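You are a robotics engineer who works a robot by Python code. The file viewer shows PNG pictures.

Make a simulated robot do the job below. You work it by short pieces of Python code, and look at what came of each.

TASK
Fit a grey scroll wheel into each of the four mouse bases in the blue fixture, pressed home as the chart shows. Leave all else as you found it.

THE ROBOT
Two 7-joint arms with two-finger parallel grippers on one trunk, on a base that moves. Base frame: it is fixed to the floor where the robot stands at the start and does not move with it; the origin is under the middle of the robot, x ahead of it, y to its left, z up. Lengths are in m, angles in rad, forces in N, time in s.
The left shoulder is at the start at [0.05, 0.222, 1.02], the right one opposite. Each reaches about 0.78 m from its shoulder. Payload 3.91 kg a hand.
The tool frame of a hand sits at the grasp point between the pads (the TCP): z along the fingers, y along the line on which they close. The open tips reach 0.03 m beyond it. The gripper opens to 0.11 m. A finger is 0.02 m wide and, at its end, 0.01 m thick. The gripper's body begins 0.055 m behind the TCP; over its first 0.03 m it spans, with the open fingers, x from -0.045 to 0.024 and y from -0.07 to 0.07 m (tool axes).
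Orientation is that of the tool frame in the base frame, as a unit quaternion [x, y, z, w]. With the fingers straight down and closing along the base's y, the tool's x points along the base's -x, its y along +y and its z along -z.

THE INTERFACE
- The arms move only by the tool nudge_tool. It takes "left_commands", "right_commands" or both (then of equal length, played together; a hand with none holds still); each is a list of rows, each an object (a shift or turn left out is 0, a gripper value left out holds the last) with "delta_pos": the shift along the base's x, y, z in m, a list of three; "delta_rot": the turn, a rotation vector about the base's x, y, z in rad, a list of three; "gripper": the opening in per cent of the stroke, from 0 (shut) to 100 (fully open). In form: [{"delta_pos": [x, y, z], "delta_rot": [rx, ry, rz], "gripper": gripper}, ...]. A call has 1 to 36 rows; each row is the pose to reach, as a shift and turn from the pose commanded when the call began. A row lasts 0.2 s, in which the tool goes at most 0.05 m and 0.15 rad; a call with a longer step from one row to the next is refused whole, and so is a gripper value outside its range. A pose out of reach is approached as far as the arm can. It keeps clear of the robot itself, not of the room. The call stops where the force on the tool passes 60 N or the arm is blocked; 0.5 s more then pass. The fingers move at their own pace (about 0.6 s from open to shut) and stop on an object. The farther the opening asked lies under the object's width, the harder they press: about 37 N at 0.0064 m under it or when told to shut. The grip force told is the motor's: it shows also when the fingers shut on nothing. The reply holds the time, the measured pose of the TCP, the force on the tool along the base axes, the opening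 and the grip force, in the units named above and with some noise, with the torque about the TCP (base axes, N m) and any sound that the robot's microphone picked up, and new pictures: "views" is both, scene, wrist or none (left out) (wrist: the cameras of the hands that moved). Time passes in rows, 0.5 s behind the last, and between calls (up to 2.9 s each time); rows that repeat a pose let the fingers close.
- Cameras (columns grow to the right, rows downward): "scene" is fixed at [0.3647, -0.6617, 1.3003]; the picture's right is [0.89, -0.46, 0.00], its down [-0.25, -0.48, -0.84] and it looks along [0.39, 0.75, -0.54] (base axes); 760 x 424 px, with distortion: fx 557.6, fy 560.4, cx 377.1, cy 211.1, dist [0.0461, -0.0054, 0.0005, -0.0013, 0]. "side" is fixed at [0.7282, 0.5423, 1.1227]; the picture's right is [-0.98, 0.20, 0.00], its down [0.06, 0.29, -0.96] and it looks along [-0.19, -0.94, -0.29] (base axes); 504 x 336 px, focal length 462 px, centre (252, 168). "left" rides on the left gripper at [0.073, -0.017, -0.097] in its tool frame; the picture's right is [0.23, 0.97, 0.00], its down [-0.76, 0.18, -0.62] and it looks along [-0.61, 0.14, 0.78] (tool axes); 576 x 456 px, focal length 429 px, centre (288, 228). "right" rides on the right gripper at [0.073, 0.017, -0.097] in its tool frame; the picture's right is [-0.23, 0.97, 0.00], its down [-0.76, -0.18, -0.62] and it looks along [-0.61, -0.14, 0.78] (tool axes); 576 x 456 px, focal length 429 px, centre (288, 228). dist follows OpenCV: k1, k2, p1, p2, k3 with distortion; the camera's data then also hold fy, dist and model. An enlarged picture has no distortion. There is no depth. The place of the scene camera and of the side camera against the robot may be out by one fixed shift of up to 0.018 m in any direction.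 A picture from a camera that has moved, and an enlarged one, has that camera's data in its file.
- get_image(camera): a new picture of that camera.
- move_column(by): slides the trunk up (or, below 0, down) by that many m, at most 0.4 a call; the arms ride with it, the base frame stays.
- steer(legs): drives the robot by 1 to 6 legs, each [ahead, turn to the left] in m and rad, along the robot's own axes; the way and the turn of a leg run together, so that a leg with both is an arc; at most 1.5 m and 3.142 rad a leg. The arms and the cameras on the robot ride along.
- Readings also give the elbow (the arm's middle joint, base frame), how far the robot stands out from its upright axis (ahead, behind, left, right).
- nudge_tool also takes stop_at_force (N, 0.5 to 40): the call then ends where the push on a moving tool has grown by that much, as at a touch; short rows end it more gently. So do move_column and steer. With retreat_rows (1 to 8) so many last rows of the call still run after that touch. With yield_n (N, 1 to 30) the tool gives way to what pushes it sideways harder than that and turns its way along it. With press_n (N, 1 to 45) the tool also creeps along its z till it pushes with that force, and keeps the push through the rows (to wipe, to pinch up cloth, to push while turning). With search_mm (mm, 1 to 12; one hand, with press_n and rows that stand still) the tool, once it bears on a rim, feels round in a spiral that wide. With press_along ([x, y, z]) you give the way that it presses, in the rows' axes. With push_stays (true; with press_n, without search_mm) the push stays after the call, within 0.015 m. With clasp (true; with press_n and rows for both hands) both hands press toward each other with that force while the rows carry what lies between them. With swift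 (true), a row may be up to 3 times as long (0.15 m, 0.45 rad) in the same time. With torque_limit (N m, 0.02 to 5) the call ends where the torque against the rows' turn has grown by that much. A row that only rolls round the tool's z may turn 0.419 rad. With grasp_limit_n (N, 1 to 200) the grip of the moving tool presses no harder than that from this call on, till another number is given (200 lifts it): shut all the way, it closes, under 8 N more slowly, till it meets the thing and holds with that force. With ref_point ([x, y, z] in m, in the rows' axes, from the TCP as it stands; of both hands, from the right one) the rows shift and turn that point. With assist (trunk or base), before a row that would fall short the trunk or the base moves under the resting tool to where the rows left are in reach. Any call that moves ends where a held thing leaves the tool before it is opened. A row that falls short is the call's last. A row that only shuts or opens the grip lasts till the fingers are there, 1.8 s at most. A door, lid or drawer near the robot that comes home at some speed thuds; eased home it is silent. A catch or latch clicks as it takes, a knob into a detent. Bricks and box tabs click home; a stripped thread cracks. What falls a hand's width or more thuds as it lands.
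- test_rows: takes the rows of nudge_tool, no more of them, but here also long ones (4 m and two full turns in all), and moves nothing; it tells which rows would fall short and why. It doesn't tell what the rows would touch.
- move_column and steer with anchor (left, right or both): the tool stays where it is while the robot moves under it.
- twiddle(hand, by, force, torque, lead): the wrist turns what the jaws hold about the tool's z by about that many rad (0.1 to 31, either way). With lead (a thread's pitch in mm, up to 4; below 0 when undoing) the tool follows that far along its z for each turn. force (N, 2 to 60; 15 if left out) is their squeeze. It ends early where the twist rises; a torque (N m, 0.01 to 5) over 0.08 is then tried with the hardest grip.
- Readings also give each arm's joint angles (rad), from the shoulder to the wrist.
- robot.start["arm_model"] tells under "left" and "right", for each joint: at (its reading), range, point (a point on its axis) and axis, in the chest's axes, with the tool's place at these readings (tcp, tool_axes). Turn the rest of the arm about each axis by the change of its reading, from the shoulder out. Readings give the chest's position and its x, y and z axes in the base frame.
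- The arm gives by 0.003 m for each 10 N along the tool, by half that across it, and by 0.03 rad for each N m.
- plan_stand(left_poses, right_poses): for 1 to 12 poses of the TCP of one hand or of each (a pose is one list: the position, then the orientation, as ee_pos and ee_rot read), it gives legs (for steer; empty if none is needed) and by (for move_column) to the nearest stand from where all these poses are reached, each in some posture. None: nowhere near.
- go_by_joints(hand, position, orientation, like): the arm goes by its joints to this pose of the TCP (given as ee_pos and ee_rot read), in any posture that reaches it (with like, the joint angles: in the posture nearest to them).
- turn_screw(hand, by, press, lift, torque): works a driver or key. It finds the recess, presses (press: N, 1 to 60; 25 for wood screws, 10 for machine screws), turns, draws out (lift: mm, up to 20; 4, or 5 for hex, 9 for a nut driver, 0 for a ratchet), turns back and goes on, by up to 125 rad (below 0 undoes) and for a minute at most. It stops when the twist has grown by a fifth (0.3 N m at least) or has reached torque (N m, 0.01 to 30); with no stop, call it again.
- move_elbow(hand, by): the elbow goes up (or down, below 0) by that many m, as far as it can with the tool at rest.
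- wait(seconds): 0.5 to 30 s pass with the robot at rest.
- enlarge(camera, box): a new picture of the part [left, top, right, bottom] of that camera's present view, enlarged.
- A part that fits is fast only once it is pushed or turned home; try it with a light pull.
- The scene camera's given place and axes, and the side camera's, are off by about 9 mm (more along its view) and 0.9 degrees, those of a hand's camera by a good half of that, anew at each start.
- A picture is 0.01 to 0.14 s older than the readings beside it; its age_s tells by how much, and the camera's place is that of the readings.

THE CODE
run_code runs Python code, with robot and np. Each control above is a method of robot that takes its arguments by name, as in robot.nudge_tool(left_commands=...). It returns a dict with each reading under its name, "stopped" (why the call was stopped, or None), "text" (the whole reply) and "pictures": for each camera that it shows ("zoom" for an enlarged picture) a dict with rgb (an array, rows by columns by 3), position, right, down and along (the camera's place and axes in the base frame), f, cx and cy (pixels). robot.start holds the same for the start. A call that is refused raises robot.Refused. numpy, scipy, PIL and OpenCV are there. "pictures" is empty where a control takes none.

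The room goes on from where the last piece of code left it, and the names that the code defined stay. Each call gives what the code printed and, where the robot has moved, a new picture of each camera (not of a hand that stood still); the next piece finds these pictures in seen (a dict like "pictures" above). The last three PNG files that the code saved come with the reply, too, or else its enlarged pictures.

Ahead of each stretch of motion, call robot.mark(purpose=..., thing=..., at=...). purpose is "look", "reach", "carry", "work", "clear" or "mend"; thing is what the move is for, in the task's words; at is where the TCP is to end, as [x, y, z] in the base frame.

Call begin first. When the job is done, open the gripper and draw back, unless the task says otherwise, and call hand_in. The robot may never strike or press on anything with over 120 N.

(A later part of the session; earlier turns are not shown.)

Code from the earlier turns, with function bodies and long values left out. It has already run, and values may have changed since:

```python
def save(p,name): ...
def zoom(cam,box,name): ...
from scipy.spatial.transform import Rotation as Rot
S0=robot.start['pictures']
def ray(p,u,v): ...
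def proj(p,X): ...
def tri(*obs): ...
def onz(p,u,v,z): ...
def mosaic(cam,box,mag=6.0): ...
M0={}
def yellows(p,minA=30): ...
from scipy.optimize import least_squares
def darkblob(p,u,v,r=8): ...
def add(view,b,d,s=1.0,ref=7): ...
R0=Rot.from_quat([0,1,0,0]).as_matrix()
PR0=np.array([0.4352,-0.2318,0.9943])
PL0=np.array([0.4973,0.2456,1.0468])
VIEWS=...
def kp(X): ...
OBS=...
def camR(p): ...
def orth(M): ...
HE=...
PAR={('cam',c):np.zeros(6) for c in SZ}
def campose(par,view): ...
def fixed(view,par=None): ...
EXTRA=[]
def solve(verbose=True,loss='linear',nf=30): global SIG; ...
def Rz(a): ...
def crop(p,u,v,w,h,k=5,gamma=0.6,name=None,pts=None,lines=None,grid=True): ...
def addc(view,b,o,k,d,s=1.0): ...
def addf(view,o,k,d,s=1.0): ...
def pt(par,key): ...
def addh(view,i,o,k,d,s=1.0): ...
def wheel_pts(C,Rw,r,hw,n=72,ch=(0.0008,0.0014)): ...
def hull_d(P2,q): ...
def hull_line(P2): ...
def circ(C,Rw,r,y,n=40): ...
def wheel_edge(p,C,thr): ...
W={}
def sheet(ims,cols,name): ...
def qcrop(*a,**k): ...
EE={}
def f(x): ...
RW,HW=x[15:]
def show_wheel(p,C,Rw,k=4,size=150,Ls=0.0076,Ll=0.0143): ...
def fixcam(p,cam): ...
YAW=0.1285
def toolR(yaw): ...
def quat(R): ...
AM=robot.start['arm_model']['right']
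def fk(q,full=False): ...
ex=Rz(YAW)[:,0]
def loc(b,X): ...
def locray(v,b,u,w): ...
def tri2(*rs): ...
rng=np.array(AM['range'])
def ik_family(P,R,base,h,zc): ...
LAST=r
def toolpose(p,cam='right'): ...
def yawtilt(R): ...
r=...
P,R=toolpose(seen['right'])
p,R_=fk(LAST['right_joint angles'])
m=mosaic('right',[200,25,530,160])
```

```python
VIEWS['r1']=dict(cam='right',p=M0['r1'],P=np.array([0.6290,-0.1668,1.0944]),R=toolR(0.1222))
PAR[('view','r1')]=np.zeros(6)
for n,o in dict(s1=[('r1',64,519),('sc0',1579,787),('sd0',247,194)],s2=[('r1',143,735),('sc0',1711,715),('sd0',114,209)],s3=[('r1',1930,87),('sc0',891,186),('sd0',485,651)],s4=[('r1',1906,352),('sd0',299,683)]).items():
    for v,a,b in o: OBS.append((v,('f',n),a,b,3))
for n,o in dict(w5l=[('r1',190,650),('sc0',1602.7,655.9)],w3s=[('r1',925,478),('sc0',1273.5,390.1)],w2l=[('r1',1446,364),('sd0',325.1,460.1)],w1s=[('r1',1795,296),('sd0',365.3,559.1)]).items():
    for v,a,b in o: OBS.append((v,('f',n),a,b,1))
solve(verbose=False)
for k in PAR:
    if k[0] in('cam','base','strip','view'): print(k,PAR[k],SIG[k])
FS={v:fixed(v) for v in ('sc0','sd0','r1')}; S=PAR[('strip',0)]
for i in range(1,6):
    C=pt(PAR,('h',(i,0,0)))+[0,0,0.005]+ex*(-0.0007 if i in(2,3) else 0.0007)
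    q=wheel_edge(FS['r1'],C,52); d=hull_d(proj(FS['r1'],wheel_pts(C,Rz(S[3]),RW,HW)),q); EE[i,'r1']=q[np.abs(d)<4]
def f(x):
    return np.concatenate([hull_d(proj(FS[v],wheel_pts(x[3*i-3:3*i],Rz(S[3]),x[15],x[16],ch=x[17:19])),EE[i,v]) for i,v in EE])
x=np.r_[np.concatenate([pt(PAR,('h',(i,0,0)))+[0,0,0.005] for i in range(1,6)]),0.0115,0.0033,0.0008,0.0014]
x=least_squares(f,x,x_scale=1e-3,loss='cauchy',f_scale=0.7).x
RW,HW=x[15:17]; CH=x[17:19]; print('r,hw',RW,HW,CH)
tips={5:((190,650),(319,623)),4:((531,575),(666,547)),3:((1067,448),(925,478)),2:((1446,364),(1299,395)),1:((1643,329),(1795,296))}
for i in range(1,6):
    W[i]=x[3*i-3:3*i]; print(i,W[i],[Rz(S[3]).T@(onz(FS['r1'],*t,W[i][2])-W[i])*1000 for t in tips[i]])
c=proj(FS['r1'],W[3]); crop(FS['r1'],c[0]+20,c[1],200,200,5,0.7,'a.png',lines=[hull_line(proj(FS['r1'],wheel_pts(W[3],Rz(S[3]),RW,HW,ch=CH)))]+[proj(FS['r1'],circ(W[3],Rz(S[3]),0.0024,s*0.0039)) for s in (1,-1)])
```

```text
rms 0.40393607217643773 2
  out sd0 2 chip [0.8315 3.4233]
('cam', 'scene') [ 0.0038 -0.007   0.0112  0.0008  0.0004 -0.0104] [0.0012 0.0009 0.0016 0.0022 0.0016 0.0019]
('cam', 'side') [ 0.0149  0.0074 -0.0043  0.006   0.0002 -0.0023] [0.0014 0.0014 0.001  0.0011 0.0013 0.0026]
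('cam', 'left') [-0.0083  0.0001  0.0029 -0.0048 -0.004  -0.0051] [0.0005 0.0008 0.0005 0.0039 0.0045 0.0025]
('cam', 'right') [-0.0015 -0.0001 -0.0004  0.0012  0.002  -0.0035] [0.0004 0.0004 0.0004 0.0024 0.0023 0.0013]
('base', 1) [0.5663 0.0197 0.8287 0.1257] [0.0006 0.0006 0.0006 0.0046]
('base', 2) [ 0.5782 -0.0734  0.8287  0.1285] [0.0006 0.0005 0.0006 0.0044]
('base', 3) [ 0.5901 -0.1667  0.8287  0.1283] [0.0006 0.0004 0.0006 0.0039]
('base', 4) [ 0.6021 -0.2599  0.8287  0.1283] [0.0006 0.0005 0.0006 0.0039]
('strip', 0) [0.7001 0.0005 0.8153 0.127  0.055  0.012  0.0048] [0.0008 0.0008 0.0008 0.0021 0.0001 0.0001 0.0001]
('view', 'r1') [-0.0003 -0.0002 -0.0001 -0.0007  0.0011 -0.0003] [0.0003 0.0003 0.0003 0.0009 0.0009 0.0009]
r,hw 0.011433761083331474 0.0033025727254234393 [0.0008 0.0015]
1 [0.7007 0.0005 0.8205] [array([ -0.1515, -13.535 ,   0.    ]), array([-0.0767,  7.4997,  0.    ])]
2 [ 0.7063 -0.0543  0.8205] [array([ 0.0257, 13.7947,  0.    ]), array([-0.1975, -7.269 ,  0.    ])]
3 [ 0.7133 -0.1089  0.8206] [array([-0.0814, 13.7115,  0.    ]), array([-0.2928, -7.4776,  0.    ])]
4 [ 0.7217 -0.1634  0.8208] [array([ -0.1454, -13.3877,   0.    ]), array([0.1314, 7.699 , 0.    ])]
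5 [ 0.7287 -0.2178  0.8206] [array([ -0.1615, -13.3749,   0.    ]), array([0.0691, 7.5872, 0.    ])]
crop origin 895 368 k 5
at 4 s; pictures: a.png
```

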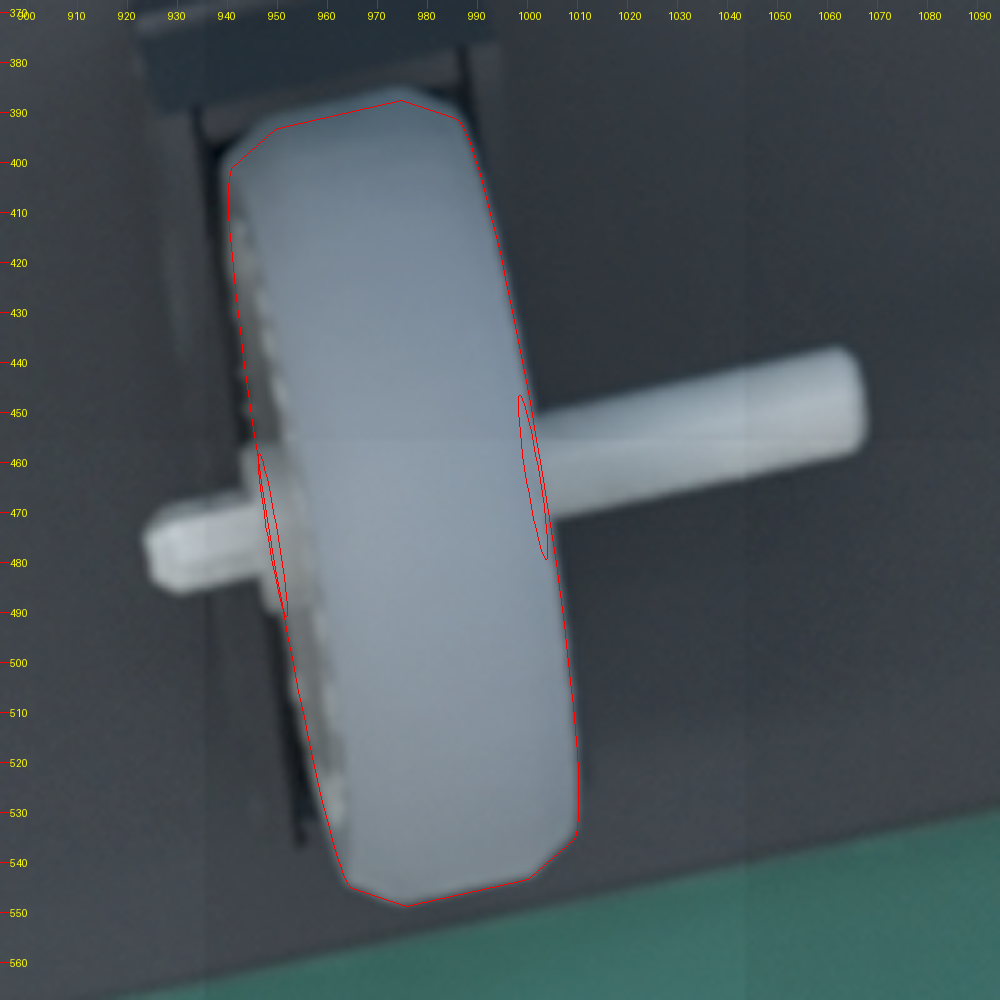

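```python
YAW=0.1272; ex,ey=Rz(YAW)[:,0],Rz(YAW)[:,1]
CMD=dict(P=np.array([0.6290,-0.1668,1.0944]),yaw=0.1222,tilt=np.zeros(3),g=100.)
LOG=[]
def cmdR(c=None):
    c=c or CMD; return Rot.from_rotvec(c['tilt']).as_matrix()@toolR(c['yaw'])
def ease(n,a=0.3):
    t=np.linspace(0,1,401); v=np.minimum(1,np.minimum(t,1-t)/a); v=np.sin(v*np.pi/2); s=np.cumsum(v); s/=s[-1]
    return np.interp(np.arange(1,n+1)/n,t,s)
def bez(pts,s):
    from math import comb
    n=len(pts)-1; t=np.linspace(0,1,400)[:,None]
    c=sum(comb(n,i)*t**i*(1-t)**(n-i)*np.array(p) for i,p in enumerate(pts))
    L=np.r_[0,np.cumsum(np.linalg.norm(np.diff(c,axis=0),axis=1))]
    if L[-1]<1e-9: return np.tile(pts[0],(len(s),1))
    return np.c_[[np.interp(s*L[-1],L,c[:,k]) for k in range(3)]].T
def plan(P,n,yaw=None,g=None,via=(),tilt=None,rot=(0,1),gs=(0,0.8)):
    s=ease(n); Ps=bez([CMD['P'],*via,np.array(P)],s)
    sm=lambda s,a,b:np.clip((s-a)/(b-a),0,1)
    yaw=CMD['yaw'] if yaw is None else yaw; tilt=CMD['tilt'] if tilt is None else np.array(tilt)
    return [dict(P=p,yaw=CMD['yaw']+(yaw-CMD['yaw'])*sm(u,*rot),tilt=CMD['tilt']+(tilt-CMD['tilt'])*sm(u,*rot),g=None if g is None else CMD['g']+(g-CMD['g'])*sm(u,*gs)) for p,u in zip(Ps,s)]
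def rows_of(way):
    rows=[]
    for w in way:
        d=dict(delta_pos=[float(a) for a in w['P']-CMD['P']],delta_rot=[float(a) for a in Rot.from_matrix(cmdR(w)@cmdR().T).as_rotvec()])
        if w.get('g') is not None: d['gripper']=float(w['g'])
        rows.append(d)
    return rows
def brief(r):
    p,R=fk(r['right_joint angles']); 
    print('t',r['clock'],'stop',r['stopped'],'ee',np.array(r['right_ee_pos']),'cmd',CMD['P'],'F(local)',(Rz(YAW).T@np.array(r['right_ft_force'])).round(1),'w',r['right_gripper_width'],'gf',r['right_gripper_force'])
def run(way,**kw):
    r=robot.nudge_tool(right_commands=rows_of(way),**kw)
    if r['stopped'] is None:
        w=way[-1]; CMD.update(P=np.array(w['P']),yaw=w['yaw'],tilt=np.array(w['tilt']))
    else: print('STOPPED: commanded pose unknown')
    gs=[w['g'] for w in way if w.get('g') is not None]
    if gs: CMD['g']=gs[-1]
    LOG.append((dict(CMD),{k:v for k,v in r.items() if k!='pictures'})); global LAST; LAST=r; brief(r); return r
T=W[3]+[0,0,0.03+0.018]
way=plan(T,17,yaw=YAW-np.pi/2,g=30,via=[T+[0,0,0.12]],rot=(0,0.97))
t=robot.test_rows(right_commands=rows_of(way)); print(t['text'])
```

```text
every row is in reach
at 4 s; pictures: scene, side
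```

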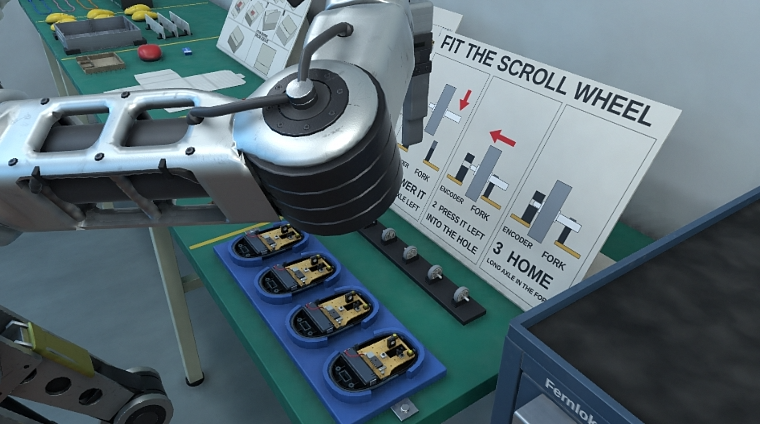

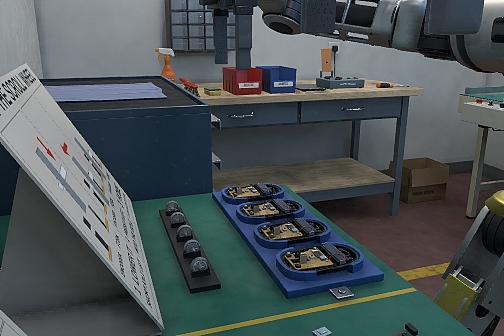

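```python
robot.mark(purpose='reach',thing='grey scroll wheel',at=[float(a) for a in W[3]+[0,0,0.028]])
r=run(way); print(r['text'])
def snap(tag,scene=True,half=0.035):
    # pictures round the finger tips, robot at rest
    V={}; tip=CMD['P']+[0,0,-0.03]
    V['right']=mosaic('right',[192,60,384,250],mag=6)
    VIEWS['r_'+tag]=dict(cam='right',p=V['right'],P=CMD['P'].copy(),R=cmdR())
    for cam in (['side','scene'] if scene else ['side']):
        pf=fixcam(S0[cam],cam); c=proj(pf,tip); h=pf['f']*half/np.linalg.norm(tip-pf['position'])
        V[cam]=mosaic(cam,[c[0]-h,c[1]-h,c[0]+h,c[1]+h]); VIEWS[cam[:2]+'_'+tag]=dict(cam=cam,p=V[cam])
    return V
V=snap('h3')
def fingers(P,R,w):
    L=[]
    for s in (1,-1):
        L.append(np.array([[0.01,s*w/2,0.0],[0.01,s*w/2,0.03],[-0.01,s*w/2,0.03],[-0.01,s*w/2,0.0]])@R.T+P)
    return L
def overlay(v,L3,name=None,k=2,c=None,size=None,gamma=0.6,extra=()):
    p=fixed(v) if isinstance(v,str) else v; H,Wd=p['rgb'].shape[:2]
    c=(Wd/2,H/2) if c is None else proj(p,c); size=size or (Wd,H)
    return qcrop(p,c[0],c[1],size[0],size[1],k,gamma,name,lines=[proj(p,l) for l in L3]+list(extra))
for v,n,k in (('r_h3','a.png',1),('si_h3','b.png',3),('sc_h3','c.png',2)):
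    overlay(v,fingers(CMD['P'],cmdR(),r['right_gripper_width']),n,k,extra=[hull_line(proj(fixed(v),wheel_pts(W[3],Rz(YAW),RW,HW)))])
```

```text
t 7.3 stop None ee [ 0.7122 -0.1085  0.8678] cmd [ 0.7133 -0.1089  0.8686] F(local) [-1.3 -0.2  0.8] w 0.0328 gf 0.1
clock: 7.3
left_ee_pos: [0.6329, 0.3134, 1.1471]
left_ee_rot: [-0.061, 0.998, 0.001, 0.0]
left_ft_force: [-0.3, -0.3, -0.7]
left_wrist_torque: [0.03, 0.0, -0.03]
left_gripper_width: 0.1102
left_gripper_force: 0.0
left_joint angles: [1.944, 0.656, -1.429, 1.251, -1.389, 2.009, -2.485]
left_elbow: [0.402, 0.4304, 1.2129]
right_ee_pos: [0.7122, -0.1085, 0.8678]
right_ee_rot: [0.66, 0.751, 0.0, 0.0]
right_ft_force: [-1.3, -0.4, 0.8]
right_wrist_torque: [0.02, -0.02, -0.01]
right_gripper_width: 0.0328
right_gripper_force: 0.1
right_joint angles: [1.501, 0.586, -1.663, 1.358, 1.541, -1.431, 2.34]
right_elbow: [0.5185, -0.3179, 1.0997]
right joints allow a turn about the tool's z of: [0.524, -5.236]
trunk travel left (down, up): [-0.361, 0.121]
robot x, y, heading: [0.1682, 0.0105, 0.12]
stands out: [0.582, 0.293, 0.454, 0.436]
chest position: [0.1685, 0.0108, 1.1192]
chest axes: [[0.9927, 0.1209, 0.0], [-0.1209, 0.9927, 0.0], [0.0, 0.0, 1.0]]
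at 7 s; pictures: scene, right, side, a.png, b.png, c.png
```

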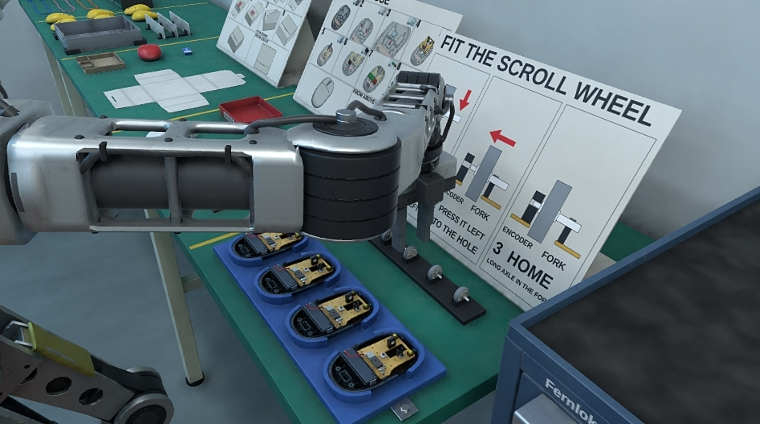

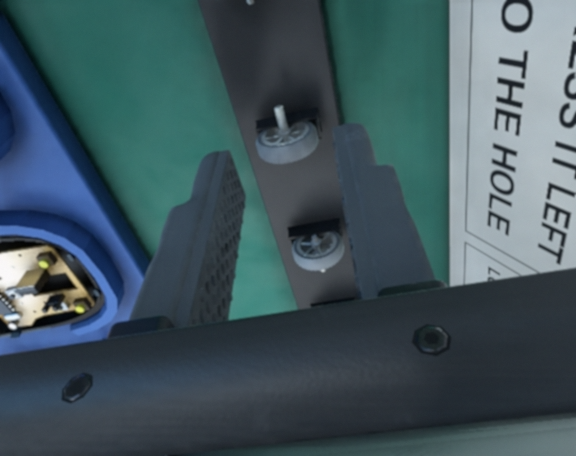

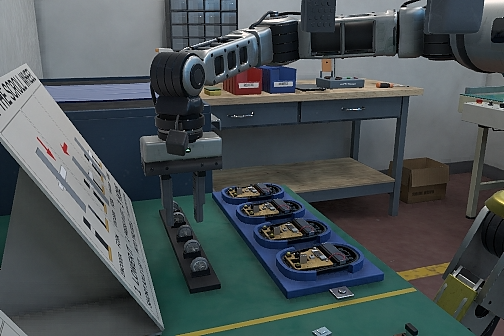

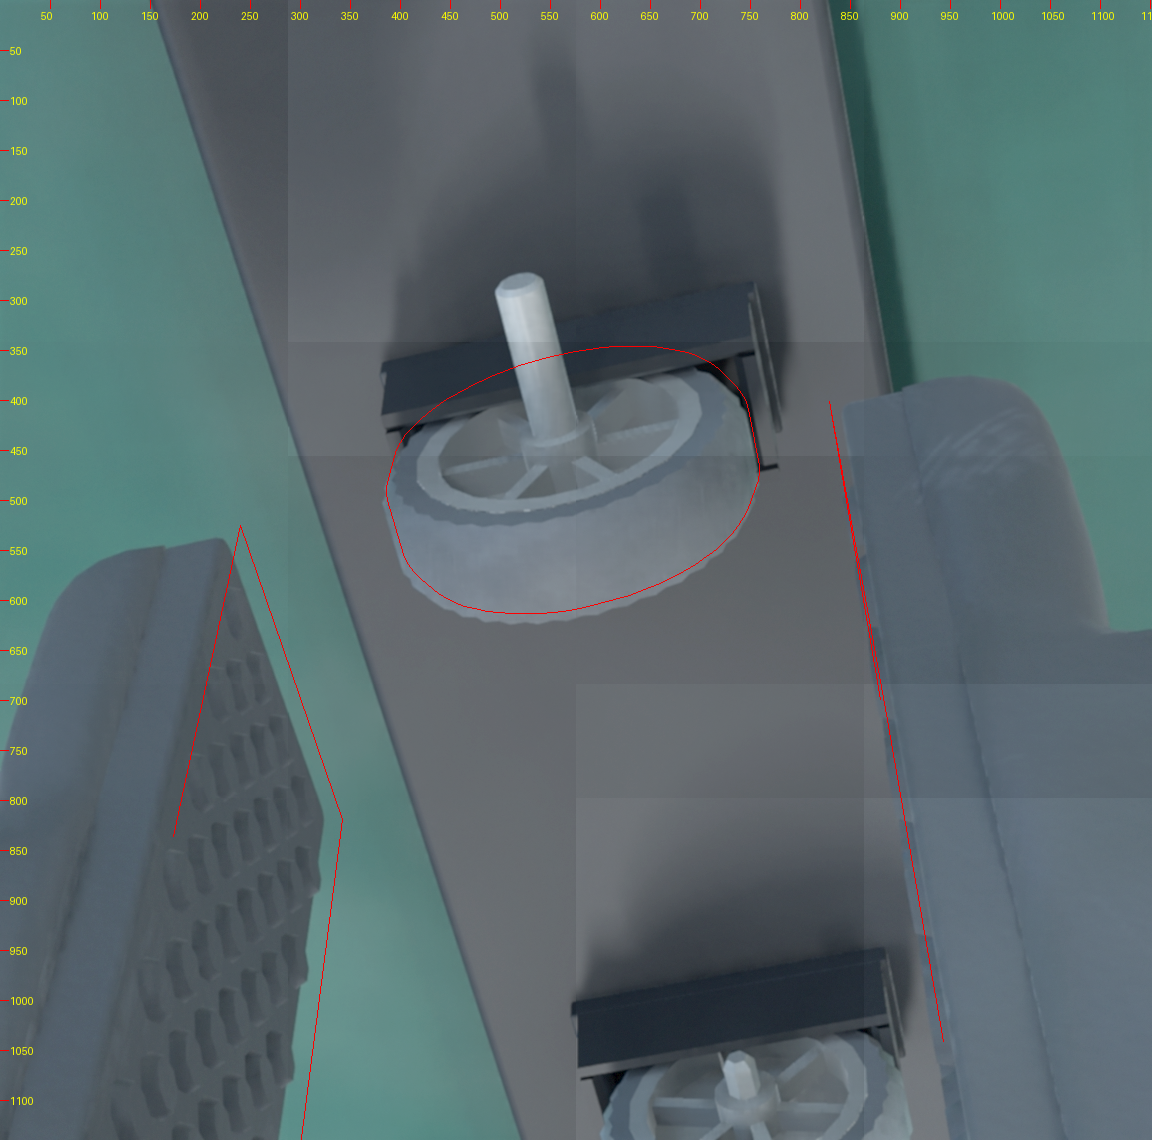

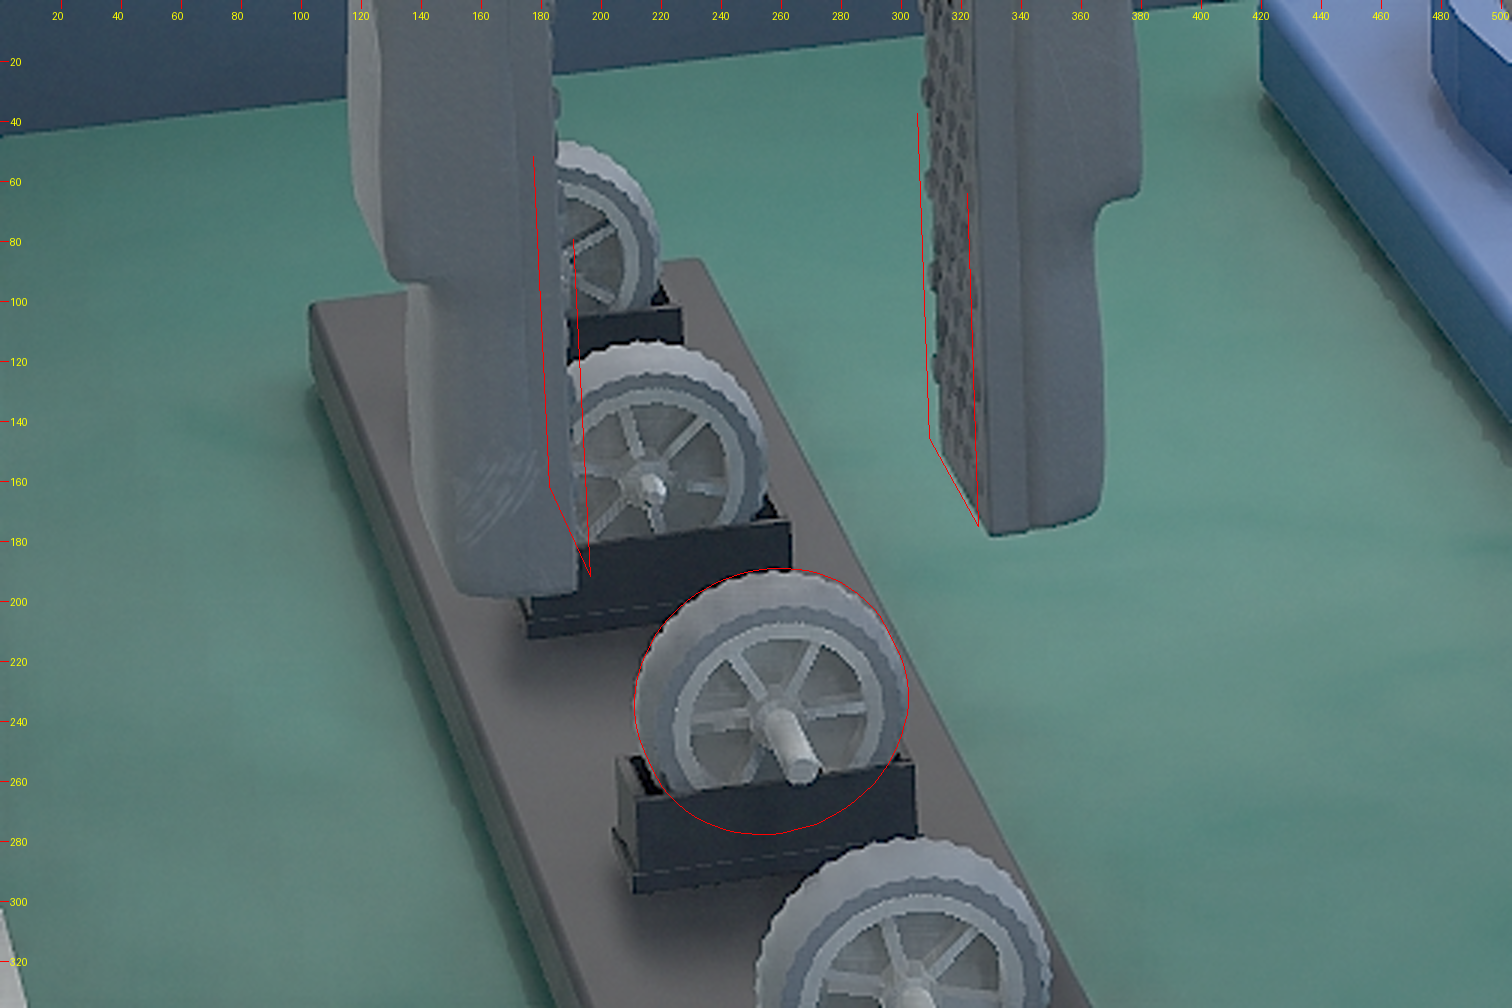

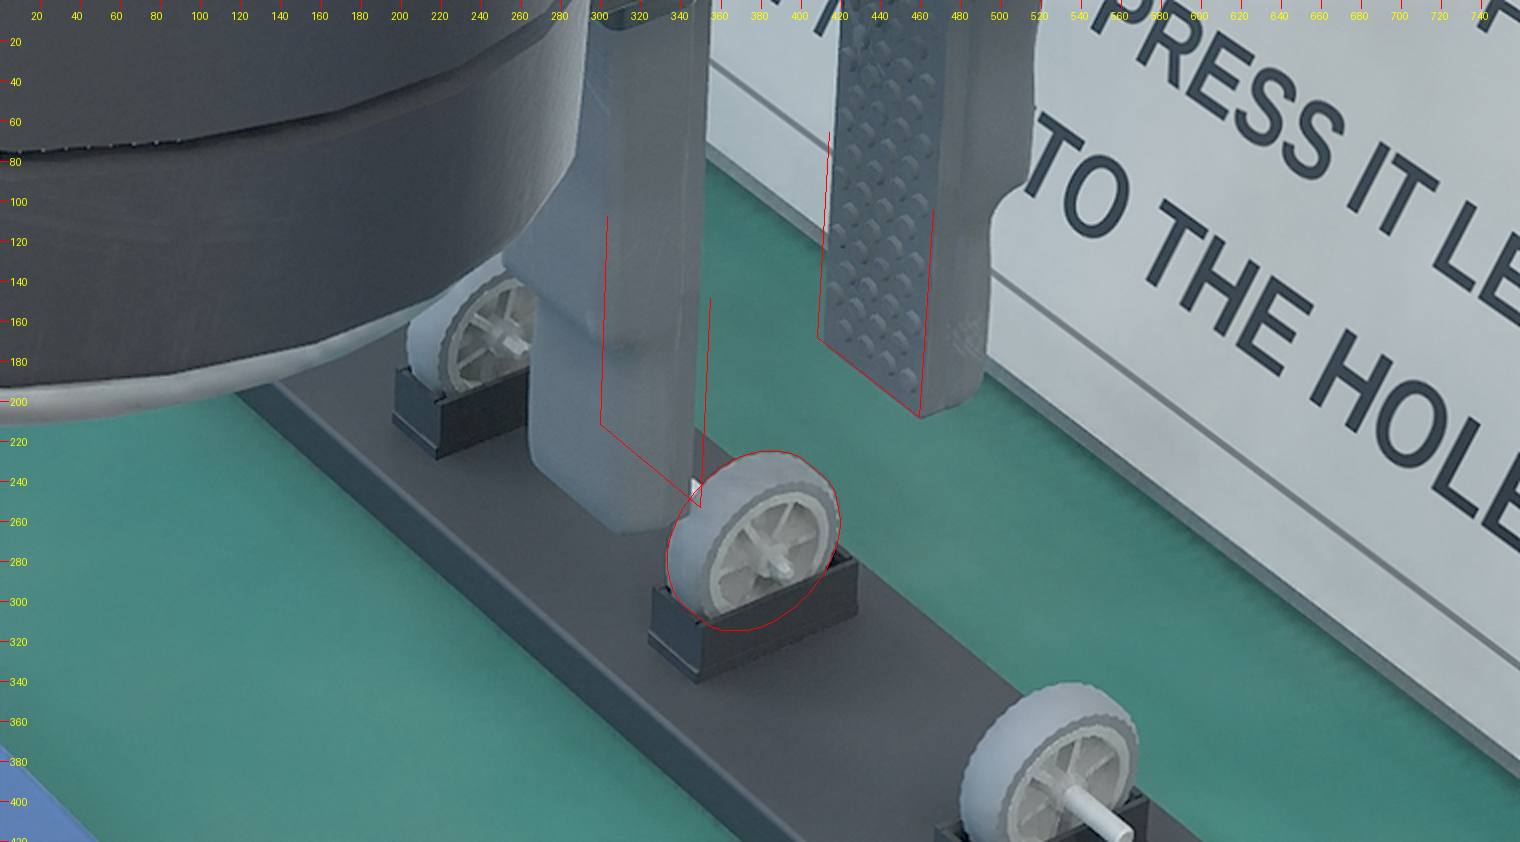

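```python
_pt2=pt
def vpose(par,v):
    V=VIEWS[v]; e=par.get(('view',V.get('pose',v)),np.zeros(6)); return V['P']+e[:3],Rot.from_rotvec(e[3:]).as_matrix()@V['R']
def pt(par,key):
    if key[0]=='t':
        v,x,y=key[1]; P,R=vpose(par,v); F=par[('fing',0)]
        return P+R@np.array([x*F[0],y+np.sign(y)*F[1],F[2]])
    return _pt2(par,key)
PAR[('fing',0)]=np.array([0.0098,0.0008,0.03]); EXTRA.append(lambda par:(par[('fing',0)]-[0.0098,0.0008,0.03])/[0.0003,0.0005,0.0001])
PAR[('view','r0')]=np.zeros(6); VIEWS['r0a']['pose']='r0'; PAR[('view','r_h3')]=np.zeros(6)
new=[]
for o in OBS:
    if o[1][0]=='k':
        X=np.array(o[1][1]); right=X[1]<0; d=X-(PR0 if right else PL0)
        if abs(abs(d[1])-0.055)<1e-6:
            o=(o[0],('t',('r0',-np.sign(d[0]),d[1])) if right else kp(X+[0,np.sign(d[1])*0.0008,0]))+o[2:]
        else: o=(o[0],kp(X+[0,np.sign(d[1])*0.0008,0]))+o[2:4]+(8,)
    new.append(o)
OBS[:]=new
hw_=0.0165
OBS+=[('r_h3',('t',('r_h3',1,hw_)),843,405,3),('r_h3',('t',('r_h3',1,-hw_)),227,537,3),('r_h3',('t',('r_h3',-1,-hw_)),324,818,3)]
for v,k,L in (('si_h3',3,[(1,1,578,596),(1,-1,985,537),(-1,-1,941,452)]),('sc_h3',2,[(1,1,823,338),(-1,1,922,420)])):
    for a,b,X,Y in L: OBS.append((v,('t',('r_h3',a,b*hw_)),X/k-.5,Y/k-.5,1.2))
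OBS+=[('r_h3',('h',(3,-1,1)),382,414,3),('r_h3',('h',(3,1,1)),765,336,3),('r_h3',('h',(4,-1,1)),578,1067,3),('r_h3',('h',(4,1,1)),897,1012,3),
 ('r_h3',('f','w3l'),520,285,2),('si_h3',('f','w3l'),803/3-.5,770/3-.5,1),('r1',('f','w3l'),1067,448,1),
 ('r_h3',('f','w4s'),739,1056,2),('si_h3',('f','w4s'),655/3-.5,490/3-.5,1),('r1',('f','w4s'),666,547,1)]
VIEWS['r_h3b']=dict(cam='right',p=mosaic('right',[0,240,110,340]),P=CMD['P'].copy(),R=cmdR(),pose='r_h3')
print(yellows(VIEWS['r_h3b']['p']),proj(fixed('r_h3b'),[pt(PAR,(3,'yL')),pt(PAR,(3,'yR'))]))
solve(verbose=False)
def showpar():
    for k in PAR:
        if k[0] in('cam','base','strip','view','fing'): print(k,PAR[k],SIG[k])
showpar()
p=fixed('r_h3b'); qcrop(p,330,300,660,600,2,1.0,'a.png',pts=proj(p,[pt(PAR,(3,k[1])) for k in PAR if k[0]=='loc']));
```

```text
[[ 259.7962  147.4138 1602.     1143.    ]
 [ 476.6962  418.6244 1227.      892.    ]] [[252.7541 134.8862]
 [470.8629 406.9206]]
rms 0.4118864225773261 2
  out sd0 2 chip [0.7978 3.359 ]
('cam', 'scene') [ 0.0031 -0.0078  0.0112  0.0023  0.0012 -0.0106] [0.0012 0.0008 0.0014 0.0017 0.0015 0.0015]
('cam', 'side') [ 0.0147  0.0066 -0.0036  0.0058  0.0002  0.0004] [0.0011 0.0008 0.0007 0.001  0.0014 0.0016]
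('cam', 'left') [-0.0071 -0.0004  0.0014 -0.0076 -0.0032 -0.0055] [0.0005 0.0007 0.0005 0.0034 0.0044 0.0025]
('cam', 'right') [-0.0008  0.0007 -0.0014 -0.     -0.0017 -0.0031] [0.0003 0.0003 0.0004 0.0015 0.0016 0.0013]
('base', 1) [0.5667 0.0196 0.8294 0.1256] [0.0003 0.0004 0.0003 0.0045]
('base', 2) [ 0.5785 -0.0737  0.8294  0.1271] [0.0003 0.0004 0.0003 0.0044]
('base', 3) [ 0.5903 -0.167   0.8294  0.1266] [0.0003 0.0003 0.0003 0.0039]
('base', 4) [ 0.6021 -0.2604  0.8294  0.1272] [0.0004 0.0004 0.0003 0.0039]
('strip', 0) [0.7003 0.0001 0.8163 0.1268 0.055  0.0121 0.0048] [0.0004 0.0004 0.0003 0.0017 0.0001 0.0001 0.0001]
('view', 'r1') [-0.0002 -0.0001 -0.0001 -0.0004  0.0006  0.    ] [0.0003 0.0003 0.0003 0.0009 0.0009 0.0009]
('fing', 0) [0.0098 0.0009 0.03  ] [0.0001 0.0001 0.0001]
('view', 'r0') [ 0.0002  0.0001  0.      0.0005 -0.0003 -0.0001] [0.0003 0.0003 0.0003 0.0009 0.0009 0.0008]
('view', 'r_h3') [ 0.     -0.0001 -0.     -0.0003  0.0002 -0.    ] [0.0003 0.0003 0.0003 0.001  0.001  0.0009]
at 7 s; pictures: a.png
```

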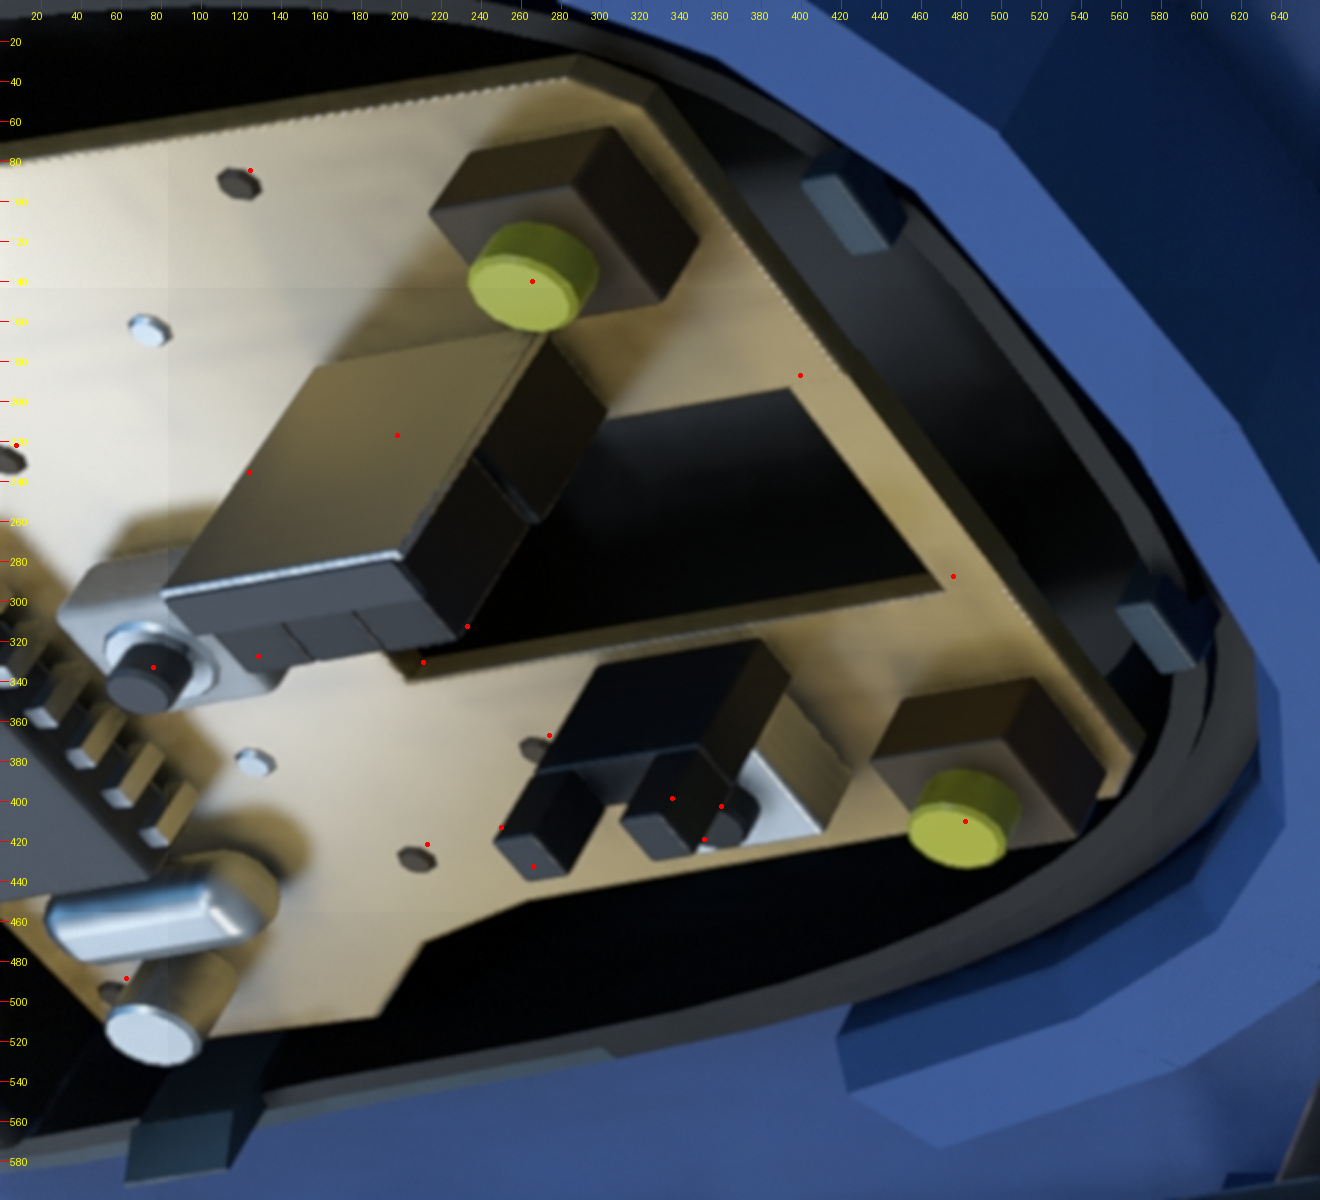

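```python
addc('r_h3b',3,(0,0),2,dict(A=(239,184),F=(417,859),yL=(523,293),yR=(957,839),slFL=(790,387),slFR=(946,590),slRR=(407,684),eTF=(457,639),eTR=(247,672),fRL=(493,842),fRR=(528,881),fFL=(662,813),fFR=(695,853),sM=(142,690)),1.5)
OBS[:]=[o if o[1][1]!='sM' else o[:4]+(3,) for o in OBS]
solve(verbose=False); showpar(); print(PAR[('loc','sM')])
FS={v:fixed(v) for v in ('sc0','sd0','r1')}; S=PAR[('strip',0)]
x=least_squares(f,x,x_scale=1e-3,loss='cauchy',f_scale=0.7).x
RW,HW=x[15:17]; CH=x[17:19]; print('r,hw',RW,HW,CH)
for i in range(1,6):
    W[i]=x[3*i-3:3*i]; print(i,W[i])
print(Rz(YAW).T@(PAR[('f','w3l')]-W[3]),Rz(YAW).T@(PAR[('f','w4s')]-W[4]))
overlay('r_h3',[circ(W[3],Rz(YAW),0.0012,0.01355),circ(W[3],Rz(YAW),0.0094,0.0034),circ(W[3],Rz(YAW),0.0107,0.0033),circ(W[3],Rz(YAW),0.0024,0.00415)],'a.png',2,c=W[3],size=(560,460),extra=[hull_line(proj(fixed('r_h3'),wheel_pts(W[3],Rz(YAW),RW,HW)))]);
```

```text
rms 0.41003811383135386 1
  out sd0 2 chip [0.7877 3.3335]
('cam', 'scene') [ 0.0032 -0.0075  0.011   0.0023  0.0011 -0.01  ] [0.0012 0.0007 0.0012 0.0015 0.0014 0.0014]
('cam', 'side') [ 0.0153  0.0068 -0.004   0.0063  0.0009 -0.0011] [0.0011 0.0008 0.0007 0.0009 0.0013 0.0014]
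('cam', 'left') [-0.0071 -0.0004  0.0014 -0.0076 -0.0029 -0.0054] [0.0005 0.0007 0.0005 0.0034 0.0043 0.0025]
('cam', 'right') [-0.001   0.0004 -0.0012  0.001  -0.0007 -0.0024] [0.0002 0.0002 0.0003 0.0014 0.0013 0.0012]
('base', 1) [0.5666 0.0197 0.8294 0.1245] [0.0003 0.0004 0.0003 0.0044]
('base', 2) [ 0.5784 -0.0736  0.8294  0.1267] [0.0003 0.0004 0.0003 0.0043]
('base', 3) [ 0.5902 -0.1669  0.8294  0.1259] [0.0003 0.0003 0.0003 0.0036]
('base', 4) [ 0.602  -0.2602  0.8294  0.1263] [0.0003 0.0003 0.0003 0.0037]
('strip', 0) [0.7003 0.0002 0.8161 0.1268 0.055  0.0121 0.0048] [0.0004 0.0004 0.0003 0.0017 0.0001 0.0001 0.0001]
('view', 'r1') [-0.0001 -0.0001 -0.0001 -0.0005  0.0004  0.    ] [0.0003 0.0003 0.0003 0.0009 0.0009 0.0009]
('fing', 0) [0.0098 0.0008 0.03  ] [0.0001 0.0001 0.0001]
('view', 'r0') [ 0.0002  0.0001  0.0002  0.0002 -0.0005  0.0001] [0.0003 0.0003 0.0003 0.0009 0.0009 0.0008]
('view', 'r_h3') [-0.      0.     -0.0002  0.0001 -0.0003 -0.0002] [0.0003 0.0003 0.0003 0.0009 0.001  0.0009]
[-0.0176 -0.006  -0.0028]
r,hw 0.011427089305928785 0.003300863961195087 [0.0008 0.0014]
1 [0.7009 0.0001 0.8213]
2 [ 0.7063 -0.0547  0.8214]
3 [ 0.7133 -0.1092  0.8215]
4 [ 0.7216 -0.1637  0.8216]
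5 [ 0.7285 -0.2182  0.8215]
[-0.      0.0137 -0.0002] [ 0.0001  0.0078 -0.    ]
at 7 s; pictures: a.png
```

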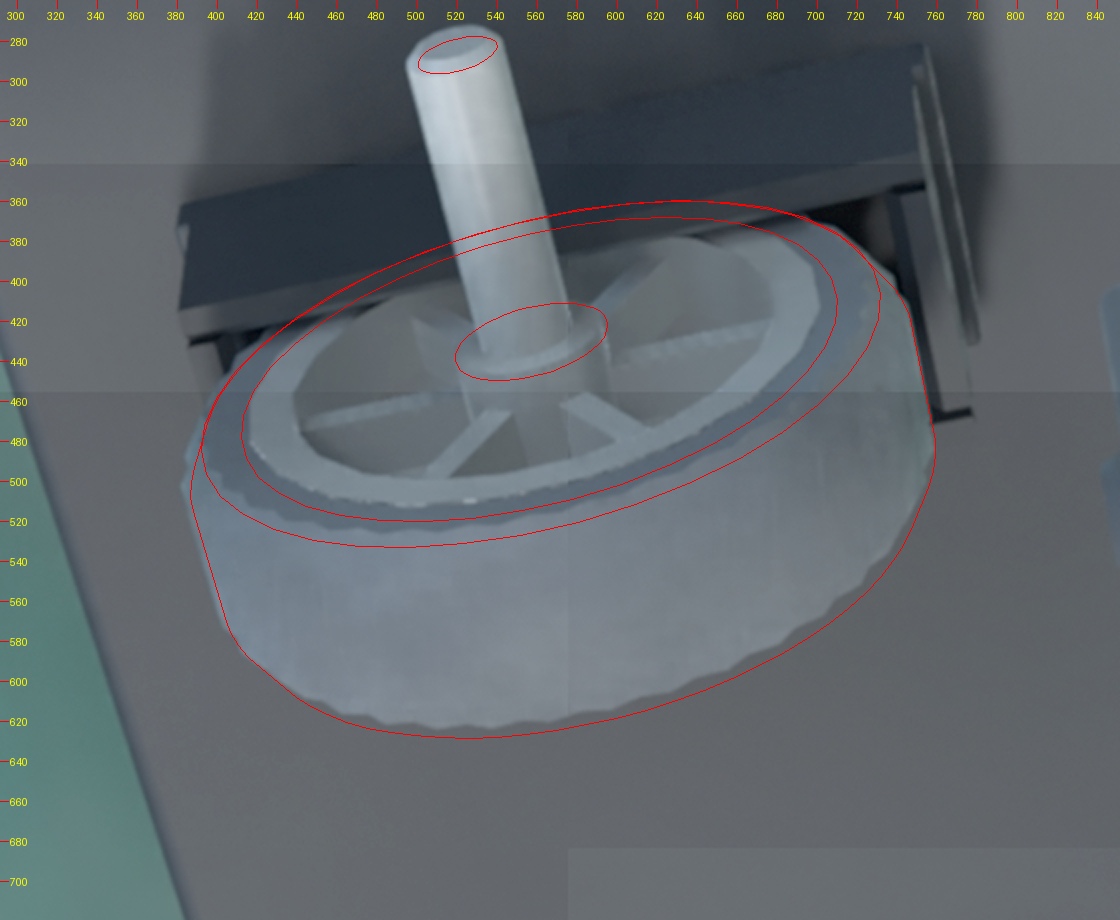

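```python
YAW=0.1268; ex,ey=Rz(YAW)[:,0],Rz(YAW)[:,1]
T=W[3]-0.0011*ey+[0,0,0.0283]
way=plan(T,5)
way+=[dict(way[-1]),dict(way[-1],g=0.)]
r=run(way,grasp_limit_n=25)
V=snap('g3')
def wheel_lines(v,C,Rw):
    p=fixed(v) if isinstance(v,str) else v
    s=np.sign((p['position']-C)@Rw[:,1])
    return [hull_line(proj(p,wheel_pts(C,Rw,RW,HW))),proj(p,circ(C,Rw,0.0012,-0.01355)),proj(p,circ(C,Rw,0.0006,0.0075)),proj(p,circ(C,Rw,0.009,s*0.0035))]
def show3(tag,C,Rw,L3=(),name='a.png'):
    ims=[]
    for v,k,sz in (('r_'+tag,1,(760,760)),('si_'+tag,4,(190,190)),('sc_'+tag,4,(190,190))):
        if v in VIEWS: ims.append(overlay(v,L3,None,k,c=C,size=sz,extra=wheel_lines(v,C,Rw)))
    sheet(ims,3,name)
show3('g3',W[3],Rz(YAW+np.pi),fingers(CMD['P'],cmdR(),r['right_gripper_width']))
```

```text
t 9.4 stop None ee [ 0.7145 -0.1107  0.8504] cmd [ 0.7134 -0.1103  0.8498] F(local) [-0.7 -0.4 -0.3] w 0.0217 gf 21.1
at 9 s; pictures: scene, right, side
```

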